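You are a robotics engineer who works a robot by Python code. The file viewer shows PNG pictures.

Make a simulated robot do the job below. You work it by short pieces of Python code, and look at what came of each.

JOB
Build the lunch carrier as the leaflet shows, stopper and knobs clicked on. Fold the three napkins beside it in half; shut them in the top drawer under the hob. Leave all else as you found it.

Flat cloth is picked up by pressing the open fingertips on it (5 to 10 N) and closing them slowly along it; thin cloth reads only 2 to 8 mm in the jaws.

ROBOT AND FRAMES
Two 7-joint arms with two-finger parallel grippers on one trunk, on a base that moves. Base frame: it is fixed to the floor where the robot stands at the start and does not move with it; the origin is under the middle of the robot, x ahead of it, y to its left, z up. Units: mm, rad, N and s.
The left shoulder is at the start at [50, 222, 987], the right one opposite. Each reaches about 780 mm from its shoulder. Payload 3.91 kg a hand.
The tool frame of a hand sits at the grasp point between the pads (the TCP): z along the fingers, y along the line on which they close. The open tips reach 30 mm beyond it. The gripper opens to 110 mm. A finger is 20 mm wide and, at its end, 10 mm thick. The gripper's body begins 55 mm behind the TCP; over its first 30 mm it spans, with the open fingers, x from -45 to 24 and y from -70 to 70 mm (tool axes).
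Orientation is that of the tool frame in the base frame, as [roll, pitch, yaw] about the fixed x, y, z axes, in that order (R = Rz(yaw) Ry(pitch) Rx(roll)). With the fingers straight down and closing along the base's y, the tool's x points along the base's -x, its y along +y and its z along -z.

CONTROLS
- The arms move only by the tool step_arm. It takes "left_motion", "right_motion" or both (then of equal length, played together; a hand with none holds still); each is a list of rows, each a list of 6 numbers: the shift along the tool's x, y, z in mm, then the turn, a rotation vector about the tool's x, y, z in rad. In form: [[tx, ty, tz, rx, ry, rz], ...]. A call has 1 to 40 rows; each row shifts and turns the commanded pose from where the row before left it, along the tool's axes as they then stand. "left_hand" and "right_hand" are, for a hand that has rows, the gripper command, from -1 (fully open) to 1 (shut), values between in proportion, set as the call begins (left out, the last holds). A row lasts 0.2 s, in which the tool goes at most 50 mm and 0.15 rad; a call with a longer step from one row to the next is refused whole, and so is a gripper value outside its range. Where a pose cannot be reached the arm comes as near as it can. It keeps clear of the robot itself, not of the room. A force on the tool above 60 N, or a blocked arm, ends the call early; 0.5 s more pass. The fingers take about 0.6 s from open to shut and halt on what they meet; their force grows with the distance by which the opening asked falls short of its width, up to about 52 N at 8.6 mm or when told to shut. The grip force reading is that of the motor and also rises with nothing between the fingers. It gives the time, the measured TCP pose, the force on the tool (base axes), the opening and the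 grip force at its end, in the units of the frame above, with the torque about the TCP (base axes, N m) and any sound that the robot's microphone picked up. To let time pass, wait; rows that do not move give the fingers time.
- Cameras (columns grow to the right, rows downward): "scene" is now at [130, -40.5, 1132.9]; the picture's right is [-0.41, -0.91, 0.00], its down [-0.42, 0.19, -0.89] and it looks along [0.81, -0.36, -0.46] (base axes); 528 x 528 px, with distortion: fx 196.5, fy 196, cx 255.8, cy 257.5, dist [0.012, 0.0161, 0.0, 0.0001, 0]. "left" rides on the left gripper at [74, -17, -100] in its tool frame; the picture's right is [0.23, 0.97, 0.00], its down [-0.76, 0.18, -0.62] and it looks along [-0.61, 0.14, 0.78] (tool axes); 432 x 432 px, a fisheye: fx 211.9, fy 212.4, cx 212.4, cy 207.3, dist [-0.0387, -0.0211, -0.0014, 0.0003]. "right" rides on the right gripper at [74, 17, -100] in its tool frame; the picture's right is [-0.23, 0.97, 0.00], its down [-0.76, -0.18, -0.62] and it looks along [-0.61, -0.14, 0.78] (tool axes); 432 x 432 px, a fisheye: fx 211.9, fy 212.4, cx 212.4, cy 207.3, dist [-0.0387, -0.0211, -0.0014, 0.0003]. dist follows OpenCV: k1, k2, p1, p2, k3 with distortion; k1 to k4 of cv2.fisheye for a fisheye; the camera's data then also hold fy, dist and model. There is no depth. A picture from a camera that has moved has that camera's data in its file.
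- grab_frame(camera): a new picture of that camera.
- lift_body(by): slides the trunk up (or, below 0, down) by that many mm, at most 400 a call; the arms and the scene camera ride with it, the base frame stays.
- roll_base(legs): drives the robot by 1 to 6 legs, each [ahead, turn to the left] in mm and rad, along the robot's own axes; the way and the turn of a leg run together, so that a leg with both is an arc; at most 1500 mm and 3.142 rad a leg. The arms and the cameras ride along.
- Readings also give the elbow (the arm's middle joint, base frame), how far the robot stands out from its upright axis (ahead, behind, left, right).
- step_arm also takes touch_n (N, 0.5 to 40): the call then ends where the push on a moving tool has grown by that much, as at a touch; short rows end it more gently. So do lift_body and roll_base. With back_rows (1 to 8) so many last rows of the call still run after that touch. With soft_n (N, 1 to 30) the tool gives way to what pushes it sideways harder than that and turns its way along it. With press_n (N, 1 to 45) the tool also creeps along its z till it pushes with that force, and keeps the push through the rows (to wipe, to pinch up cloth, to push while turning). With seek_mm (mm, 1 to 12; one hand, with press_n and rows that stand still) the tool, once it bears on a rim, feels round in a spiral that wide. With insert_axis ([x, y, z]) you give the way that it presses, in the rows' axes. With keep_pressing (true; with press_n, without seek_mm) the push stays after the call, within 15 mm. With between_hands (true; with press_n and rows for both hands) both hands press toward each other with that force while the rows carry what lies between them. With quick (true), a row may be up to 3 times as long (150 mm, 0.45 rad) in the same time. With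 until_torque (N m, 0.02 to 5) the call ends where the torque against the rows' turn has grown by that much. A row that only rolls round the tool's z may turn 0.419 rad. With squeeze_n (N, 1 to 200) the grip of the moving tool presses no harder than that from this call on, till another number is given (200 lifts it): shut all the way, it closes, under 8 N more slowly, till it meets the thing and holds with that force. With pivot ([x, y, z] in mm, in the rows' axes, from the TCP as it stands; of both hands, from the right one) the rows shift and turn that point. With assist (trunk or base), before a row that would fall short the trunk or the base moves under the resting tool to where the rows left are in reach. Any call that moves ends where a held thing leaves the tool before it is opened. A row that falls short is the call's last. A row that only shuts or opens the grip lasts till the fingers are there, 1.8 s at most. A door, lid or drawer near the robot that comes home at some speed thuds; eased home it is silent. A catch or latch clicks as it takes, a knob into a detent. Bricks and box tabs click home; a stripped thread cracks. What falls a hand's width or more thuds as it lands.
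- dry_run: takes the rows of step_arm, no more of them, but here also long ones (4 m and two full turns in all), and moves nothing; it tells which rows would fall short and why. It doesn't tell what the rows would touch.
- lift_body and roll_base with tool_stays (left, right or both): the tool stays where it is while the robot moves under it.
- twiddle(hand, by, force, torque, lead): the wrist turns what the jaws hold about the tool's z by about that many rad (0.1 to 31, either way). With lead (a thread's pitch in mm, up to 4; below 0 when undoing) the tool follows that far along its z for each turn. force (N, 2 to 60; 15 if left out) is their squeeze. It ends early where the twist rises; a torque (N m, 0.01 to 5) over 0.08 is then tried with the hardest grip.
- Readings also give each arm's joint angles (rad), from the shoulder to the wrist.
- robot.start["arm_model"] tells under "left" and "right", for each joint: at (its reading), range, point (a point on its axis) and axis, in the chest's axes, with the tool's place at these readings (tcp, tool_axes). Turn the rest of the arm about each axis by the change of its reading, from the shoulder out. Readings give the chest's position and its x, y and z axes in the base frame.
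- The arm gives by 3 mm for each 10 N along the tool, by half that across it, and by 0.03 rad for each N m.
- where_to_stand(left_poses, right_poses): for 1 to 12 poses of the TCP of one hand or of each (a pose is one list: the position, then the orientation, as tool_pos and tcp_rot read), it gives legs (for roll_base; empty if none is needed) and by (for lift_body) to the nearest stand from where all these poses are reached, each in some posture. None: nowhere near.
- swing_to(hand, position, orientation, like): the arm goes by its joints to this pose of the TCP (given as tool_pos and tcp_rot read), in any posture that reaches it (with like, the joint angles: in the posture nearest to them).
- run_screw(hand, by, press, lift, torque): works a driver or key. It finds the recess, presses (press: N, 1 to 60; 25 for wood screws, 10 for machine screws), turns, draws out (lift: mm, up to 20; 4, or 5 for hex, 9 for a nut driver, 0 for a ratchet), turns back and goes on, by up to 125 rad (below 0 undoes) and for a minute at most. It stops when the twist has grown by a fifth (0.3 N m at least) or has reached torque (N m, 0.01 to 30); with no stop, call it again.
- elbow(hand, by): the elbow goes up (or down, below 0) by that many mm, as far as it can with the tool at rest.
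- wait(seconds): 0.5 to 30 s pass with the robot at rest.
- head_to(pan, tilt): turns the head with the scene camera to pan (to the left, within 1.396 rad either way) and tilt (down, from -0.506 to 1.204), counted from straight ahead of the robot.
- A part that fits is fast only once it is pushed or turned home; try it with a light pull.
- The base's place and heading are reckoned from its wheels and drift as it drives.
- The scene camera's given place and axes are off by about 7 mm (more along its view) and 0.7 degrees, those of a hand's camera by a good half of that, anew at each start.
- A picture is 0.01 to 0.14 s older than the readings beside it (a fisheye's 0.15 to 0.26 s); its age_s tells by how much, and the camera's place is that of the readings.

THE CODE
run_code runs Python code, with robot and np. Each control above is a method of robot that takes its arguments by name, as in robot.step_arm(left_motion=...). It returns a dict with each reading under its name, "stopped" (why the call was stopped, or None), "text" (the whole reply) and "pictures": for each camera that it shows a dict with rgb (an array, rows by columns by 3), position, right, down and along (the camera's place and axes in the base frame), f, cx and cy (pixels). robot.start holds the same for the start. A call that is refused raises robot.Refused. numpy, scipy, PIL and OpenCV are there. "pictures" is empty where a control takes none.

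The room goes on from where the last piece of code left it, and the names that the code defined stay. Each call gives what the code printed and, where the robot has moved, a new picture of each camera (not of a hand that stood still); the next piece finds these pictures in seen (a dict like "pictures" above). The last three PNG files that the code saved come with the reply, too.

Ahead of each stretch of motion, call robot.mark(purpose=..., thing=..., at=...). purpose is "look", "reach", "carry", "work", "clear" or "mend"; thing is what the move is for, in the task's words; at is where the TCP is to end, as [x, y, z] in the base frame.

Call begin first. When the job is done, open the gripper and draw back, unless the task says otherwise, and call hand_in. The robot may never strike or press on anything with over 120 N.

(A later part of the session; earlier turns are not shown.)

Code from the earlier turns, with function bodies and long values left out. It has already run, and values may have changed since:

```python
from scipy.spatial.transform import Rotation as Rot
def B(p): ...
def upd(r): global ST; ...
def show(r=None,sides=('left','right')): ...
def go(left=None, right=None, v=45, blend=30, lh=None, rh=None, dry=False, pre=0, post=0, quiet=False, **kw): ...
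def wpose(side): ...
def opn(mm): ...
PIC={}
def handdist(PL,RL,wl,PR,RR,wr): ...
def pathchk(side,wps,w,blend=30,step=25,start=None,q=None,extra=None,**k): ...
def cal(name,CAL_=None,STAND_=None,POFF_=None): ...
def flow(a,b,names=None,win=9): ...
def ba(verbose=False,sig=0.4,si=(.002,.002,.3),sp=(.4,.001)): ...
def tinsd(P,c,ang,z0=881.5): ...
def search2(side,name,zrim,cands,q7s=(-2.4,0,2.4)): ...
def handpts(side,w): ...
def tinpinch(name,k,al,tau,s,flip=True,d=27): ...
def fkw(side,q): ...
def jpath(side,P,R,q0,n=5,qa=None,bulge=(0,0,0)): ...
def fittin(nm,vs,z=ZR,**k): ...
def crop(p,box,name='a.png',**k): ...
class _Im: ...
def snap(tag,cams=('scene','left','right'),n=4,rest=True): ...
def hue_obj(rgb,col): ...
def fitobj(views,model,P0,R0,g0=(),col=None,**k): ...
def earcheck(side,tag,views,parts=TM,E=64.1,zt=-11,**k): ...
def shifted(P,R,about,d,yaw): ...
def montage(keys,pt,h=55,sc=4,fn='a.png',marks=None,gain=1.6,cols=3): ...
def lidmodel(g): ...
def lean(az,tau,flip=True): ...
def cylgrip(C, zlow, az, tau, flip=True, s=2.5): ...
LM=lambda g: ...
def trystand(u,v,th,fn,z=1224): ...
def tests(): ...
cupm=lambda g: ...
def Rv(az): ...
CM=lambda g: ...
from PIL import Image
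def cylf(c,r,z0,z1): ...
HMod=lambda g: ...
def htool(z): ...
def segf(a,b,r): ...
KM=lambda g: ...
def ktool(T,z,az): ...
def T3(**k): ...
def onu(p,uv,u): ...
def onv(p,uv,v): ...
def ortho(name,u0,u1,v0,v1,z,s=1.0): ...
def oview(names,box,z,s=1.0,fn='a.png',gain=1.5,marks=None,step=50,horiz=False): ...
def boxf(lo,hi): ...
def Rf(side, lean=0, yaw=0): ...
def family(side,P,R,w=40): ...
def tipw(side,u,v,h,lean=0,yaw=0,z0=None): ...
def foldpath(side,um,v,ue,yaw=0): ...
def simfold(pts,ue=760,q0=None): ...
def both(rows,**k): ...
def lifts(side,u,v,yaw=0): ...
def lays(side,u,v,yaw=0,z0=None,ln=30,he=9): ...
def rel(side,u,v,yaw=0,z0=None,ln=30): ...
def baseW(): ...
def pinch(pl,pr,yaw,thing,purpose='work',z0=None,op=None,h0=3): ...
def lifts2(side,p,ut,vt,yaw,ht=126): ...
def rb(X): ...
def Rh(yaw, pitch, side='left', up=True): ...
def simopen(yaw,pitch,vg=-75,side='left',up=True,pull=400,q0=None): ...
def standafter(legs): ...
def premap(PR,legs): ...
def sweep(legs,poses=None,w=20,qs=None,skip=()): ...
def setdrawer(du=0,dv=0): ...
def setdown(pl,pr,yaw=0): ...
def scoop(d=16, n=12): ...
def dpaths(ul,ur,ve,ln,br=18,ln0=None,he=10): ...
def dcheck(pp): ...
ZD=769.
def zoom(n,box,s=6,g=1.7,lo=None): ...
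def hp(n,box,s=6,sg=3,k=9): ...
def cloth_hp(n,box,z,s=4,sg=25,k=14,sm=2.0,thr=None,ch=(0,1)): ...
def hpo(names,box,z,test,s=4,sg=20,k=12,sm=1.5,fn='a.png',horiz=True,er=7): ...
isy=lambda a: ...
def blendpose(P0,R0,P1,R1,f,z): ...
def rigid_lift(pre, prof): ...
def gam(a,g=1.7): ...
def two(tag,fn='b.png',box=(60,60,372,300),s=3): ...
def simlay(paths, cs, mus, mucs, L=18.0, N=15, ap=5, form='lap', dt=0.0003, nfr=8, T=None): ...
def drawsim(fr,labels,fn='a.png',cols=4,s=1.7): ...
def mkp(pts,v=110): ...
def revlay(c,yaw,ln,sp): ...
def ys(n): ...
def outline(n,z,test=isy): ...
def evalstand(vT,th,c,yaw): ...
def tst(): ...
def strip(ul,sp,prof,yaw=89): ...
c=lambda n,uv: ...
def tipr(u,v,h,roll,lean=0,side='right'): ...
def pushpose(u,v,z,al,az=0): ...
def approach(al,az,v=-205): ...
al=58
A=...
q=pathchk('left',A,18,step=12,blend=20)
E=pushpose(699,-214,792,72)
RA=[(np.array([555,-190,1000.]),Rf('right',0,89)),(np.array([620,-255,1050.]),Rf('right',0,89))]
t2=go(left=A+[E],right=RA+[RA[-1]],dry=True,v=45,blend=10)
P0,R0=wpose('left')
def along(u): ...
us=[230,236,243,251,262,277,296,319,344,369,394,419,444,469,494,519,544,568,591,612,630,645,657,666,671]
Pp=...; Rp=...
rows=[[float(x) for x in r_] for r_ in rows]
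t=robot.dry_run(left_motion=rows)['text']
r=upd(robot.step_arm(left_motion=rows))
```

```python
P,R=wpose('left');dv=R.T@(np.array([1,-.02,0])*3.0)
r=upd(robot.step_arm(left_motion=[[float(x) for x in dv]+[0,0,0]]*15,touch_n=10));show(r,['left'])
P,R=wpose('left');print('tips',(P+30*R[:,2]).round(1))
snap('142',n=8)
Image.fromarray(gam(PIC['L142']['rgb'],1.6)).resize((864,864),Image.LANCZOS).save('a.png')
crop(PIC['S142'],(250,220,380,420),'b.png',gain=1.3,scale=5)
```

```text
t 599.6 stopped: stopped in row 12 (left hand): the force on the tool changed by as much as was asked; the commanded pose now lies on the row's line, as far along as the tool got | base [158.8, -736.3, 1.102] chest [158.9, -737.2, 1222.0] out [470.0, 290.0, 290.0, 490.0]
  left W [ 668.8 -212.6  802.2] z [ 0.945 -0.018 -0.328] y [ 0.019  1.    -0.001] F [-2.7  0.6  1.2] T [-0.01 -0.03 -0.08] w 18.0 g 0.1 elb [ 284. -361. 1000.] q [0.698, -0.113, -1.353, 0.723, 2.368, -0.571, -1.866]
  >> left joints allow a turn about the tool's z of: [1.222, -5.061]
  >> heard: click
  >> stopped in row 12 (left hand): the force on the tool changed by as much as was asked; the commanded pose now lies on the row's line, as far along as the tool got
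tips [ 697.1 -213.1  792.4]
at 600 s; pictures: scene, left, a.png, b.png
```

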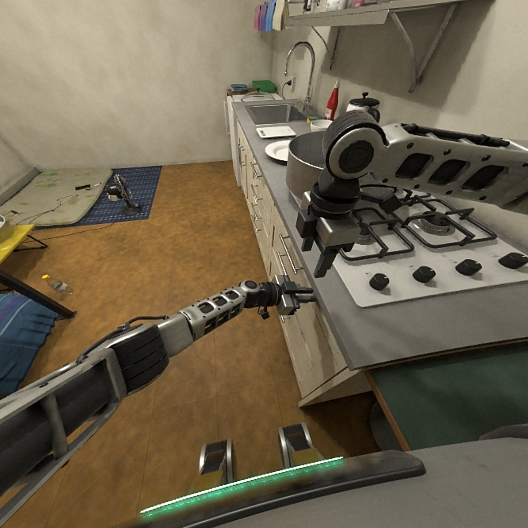

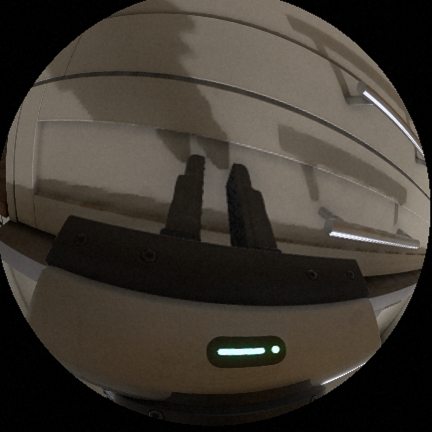

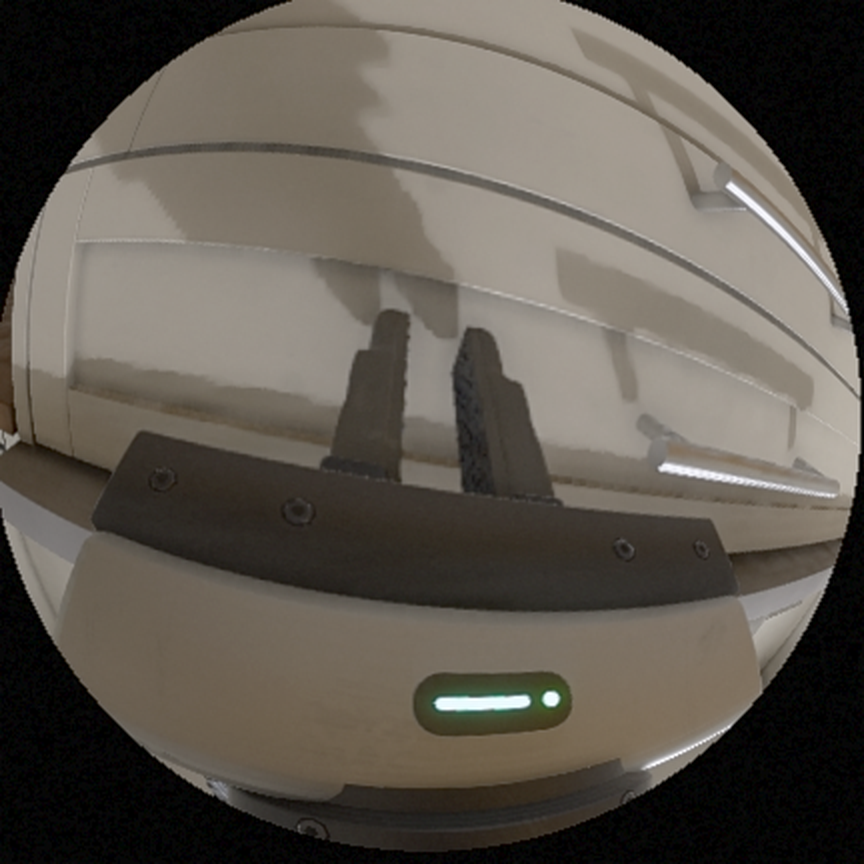

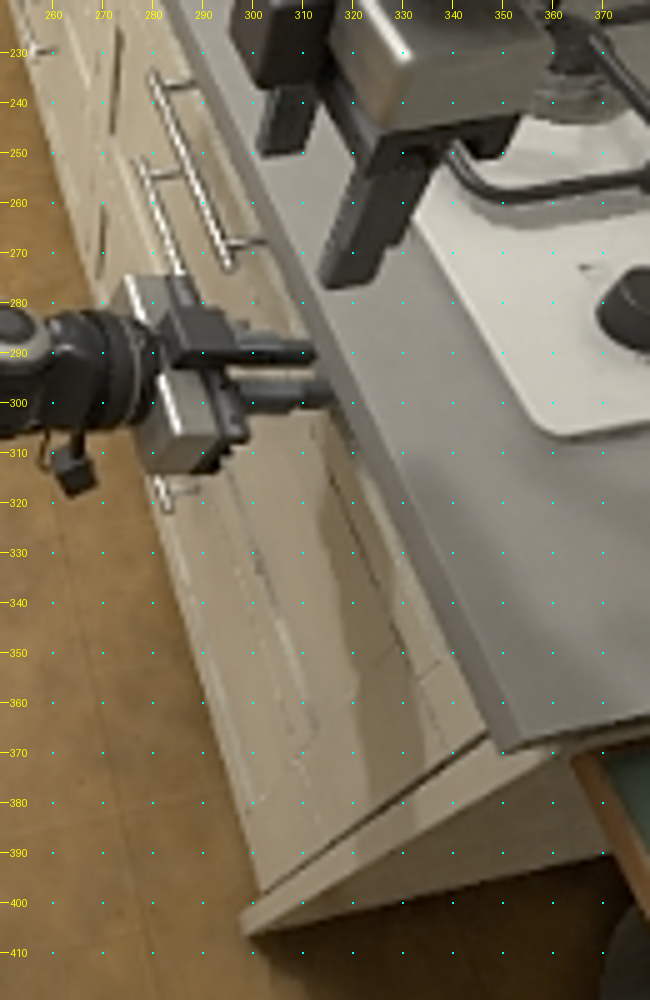

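```python
Wb=[pushpose(640,-215,797,70),pushpose(545,-225,835,62)]
pathchk('left',Wb,100,step=10,blend=20,skip=('panel','dfront','dside','dfloor','dhandle'))
robot.mark(purpose='clear',thing='top drawer under the hob',at=list(B(Wb[-1][0])))
go(left=Wb,v=28,blend=20,lh=-1)
snap('143',n=8)
Image.fromarray(gam(PIC['L143']['rgb'],1.6)).resize((864,864),Image.LANCZOS).save('a.png')
crop(PIC['S143'],(240,200,380,420),'b.png',gain=1.3,scale=4)
Image.fromarray(np.hstack([zoom('L132',(0,225,60,325),8),zoom('S131',(165,115,255,255),6)[:800]])).save('c.png')
```

```text
left len 162 ikerr 0 qend [ 0.95  0.49 -1.69  1.52  2.26 -0.33 -1.41] limit margin [1.85 0.29 0.87 0.69 0.49 1.44 1.14] elb [ 111. -323. 1063.] 
    [((-7.6, 0.0), ('fing', 'cab')), ((28.8, 0.0), ('body', 'counter')), ((50.8, 0.0), ('fing', 'counter')), ((61.9, 0.0), ('body', 'cab')), ((116.0, 0.37), ('fing', 'hob'))]
t 602.2 stopped: None | base [158.8, -736.3, 1.102] chest [159.0, -737.2, 1222.2] out [460.0, 290.0, 410.0, 490.0]
  left W [ 519.2 -225.4  848.5] z [ 0.885 -0.018 -0.466] y [0.021 1.    0.002] F [0.3 1.9 0.5] T [ 0.1   0.22 -0.3 ] w 109.6 g 0.1 elb [ 111. -327. 1058.] q [0.93, 0.49, -1.665, 1.513, 2.224, -0.344, -1.395]
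  >> left joints allow a turn about the tool's z of: [1.745, -4.887]
at 603 s; pictures: scene, left, a.png, b.png, c.png
```

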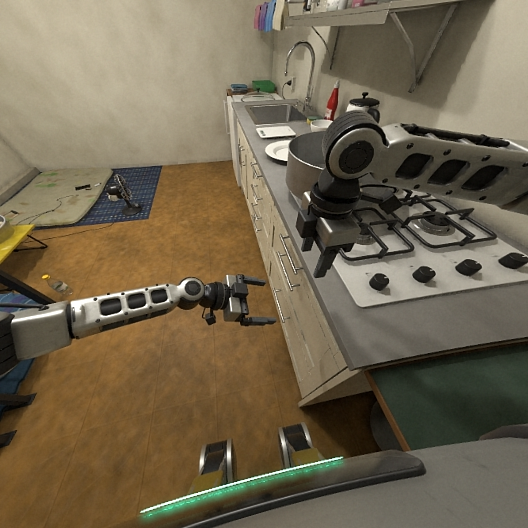

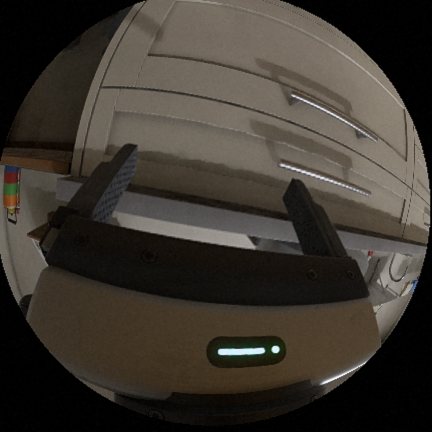

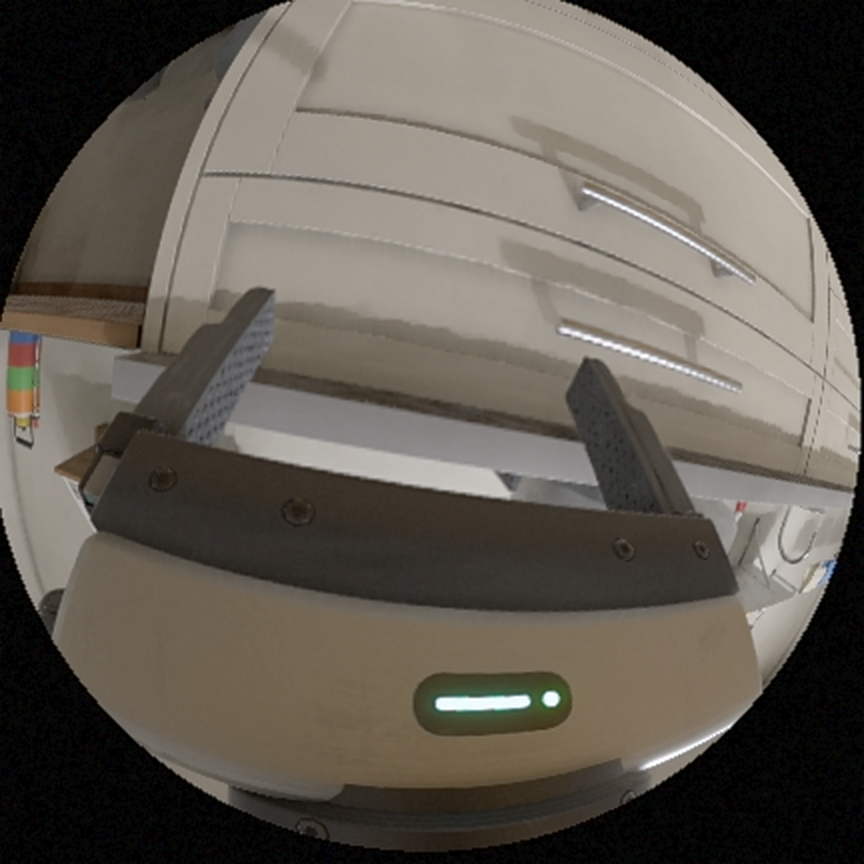

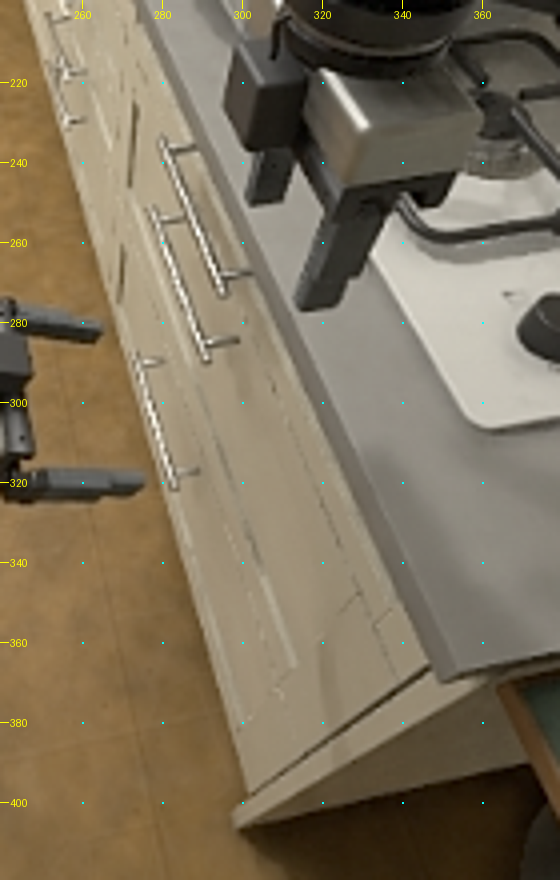

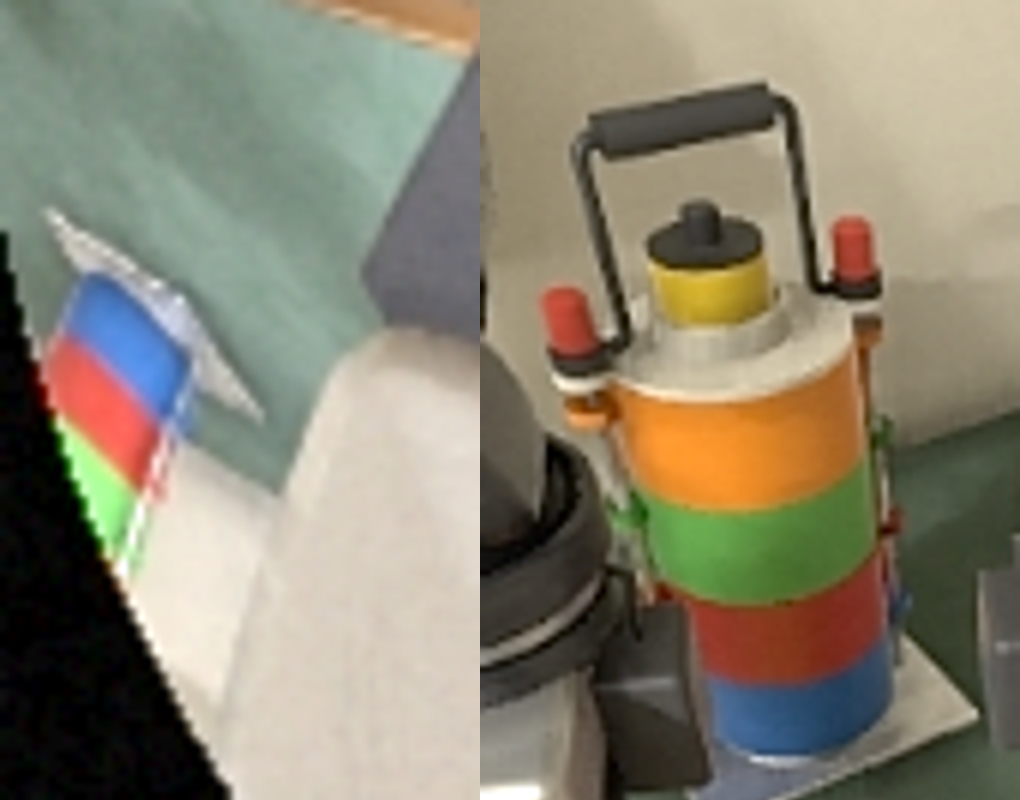

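Request:
hand_in()

```text
Handed in.
```

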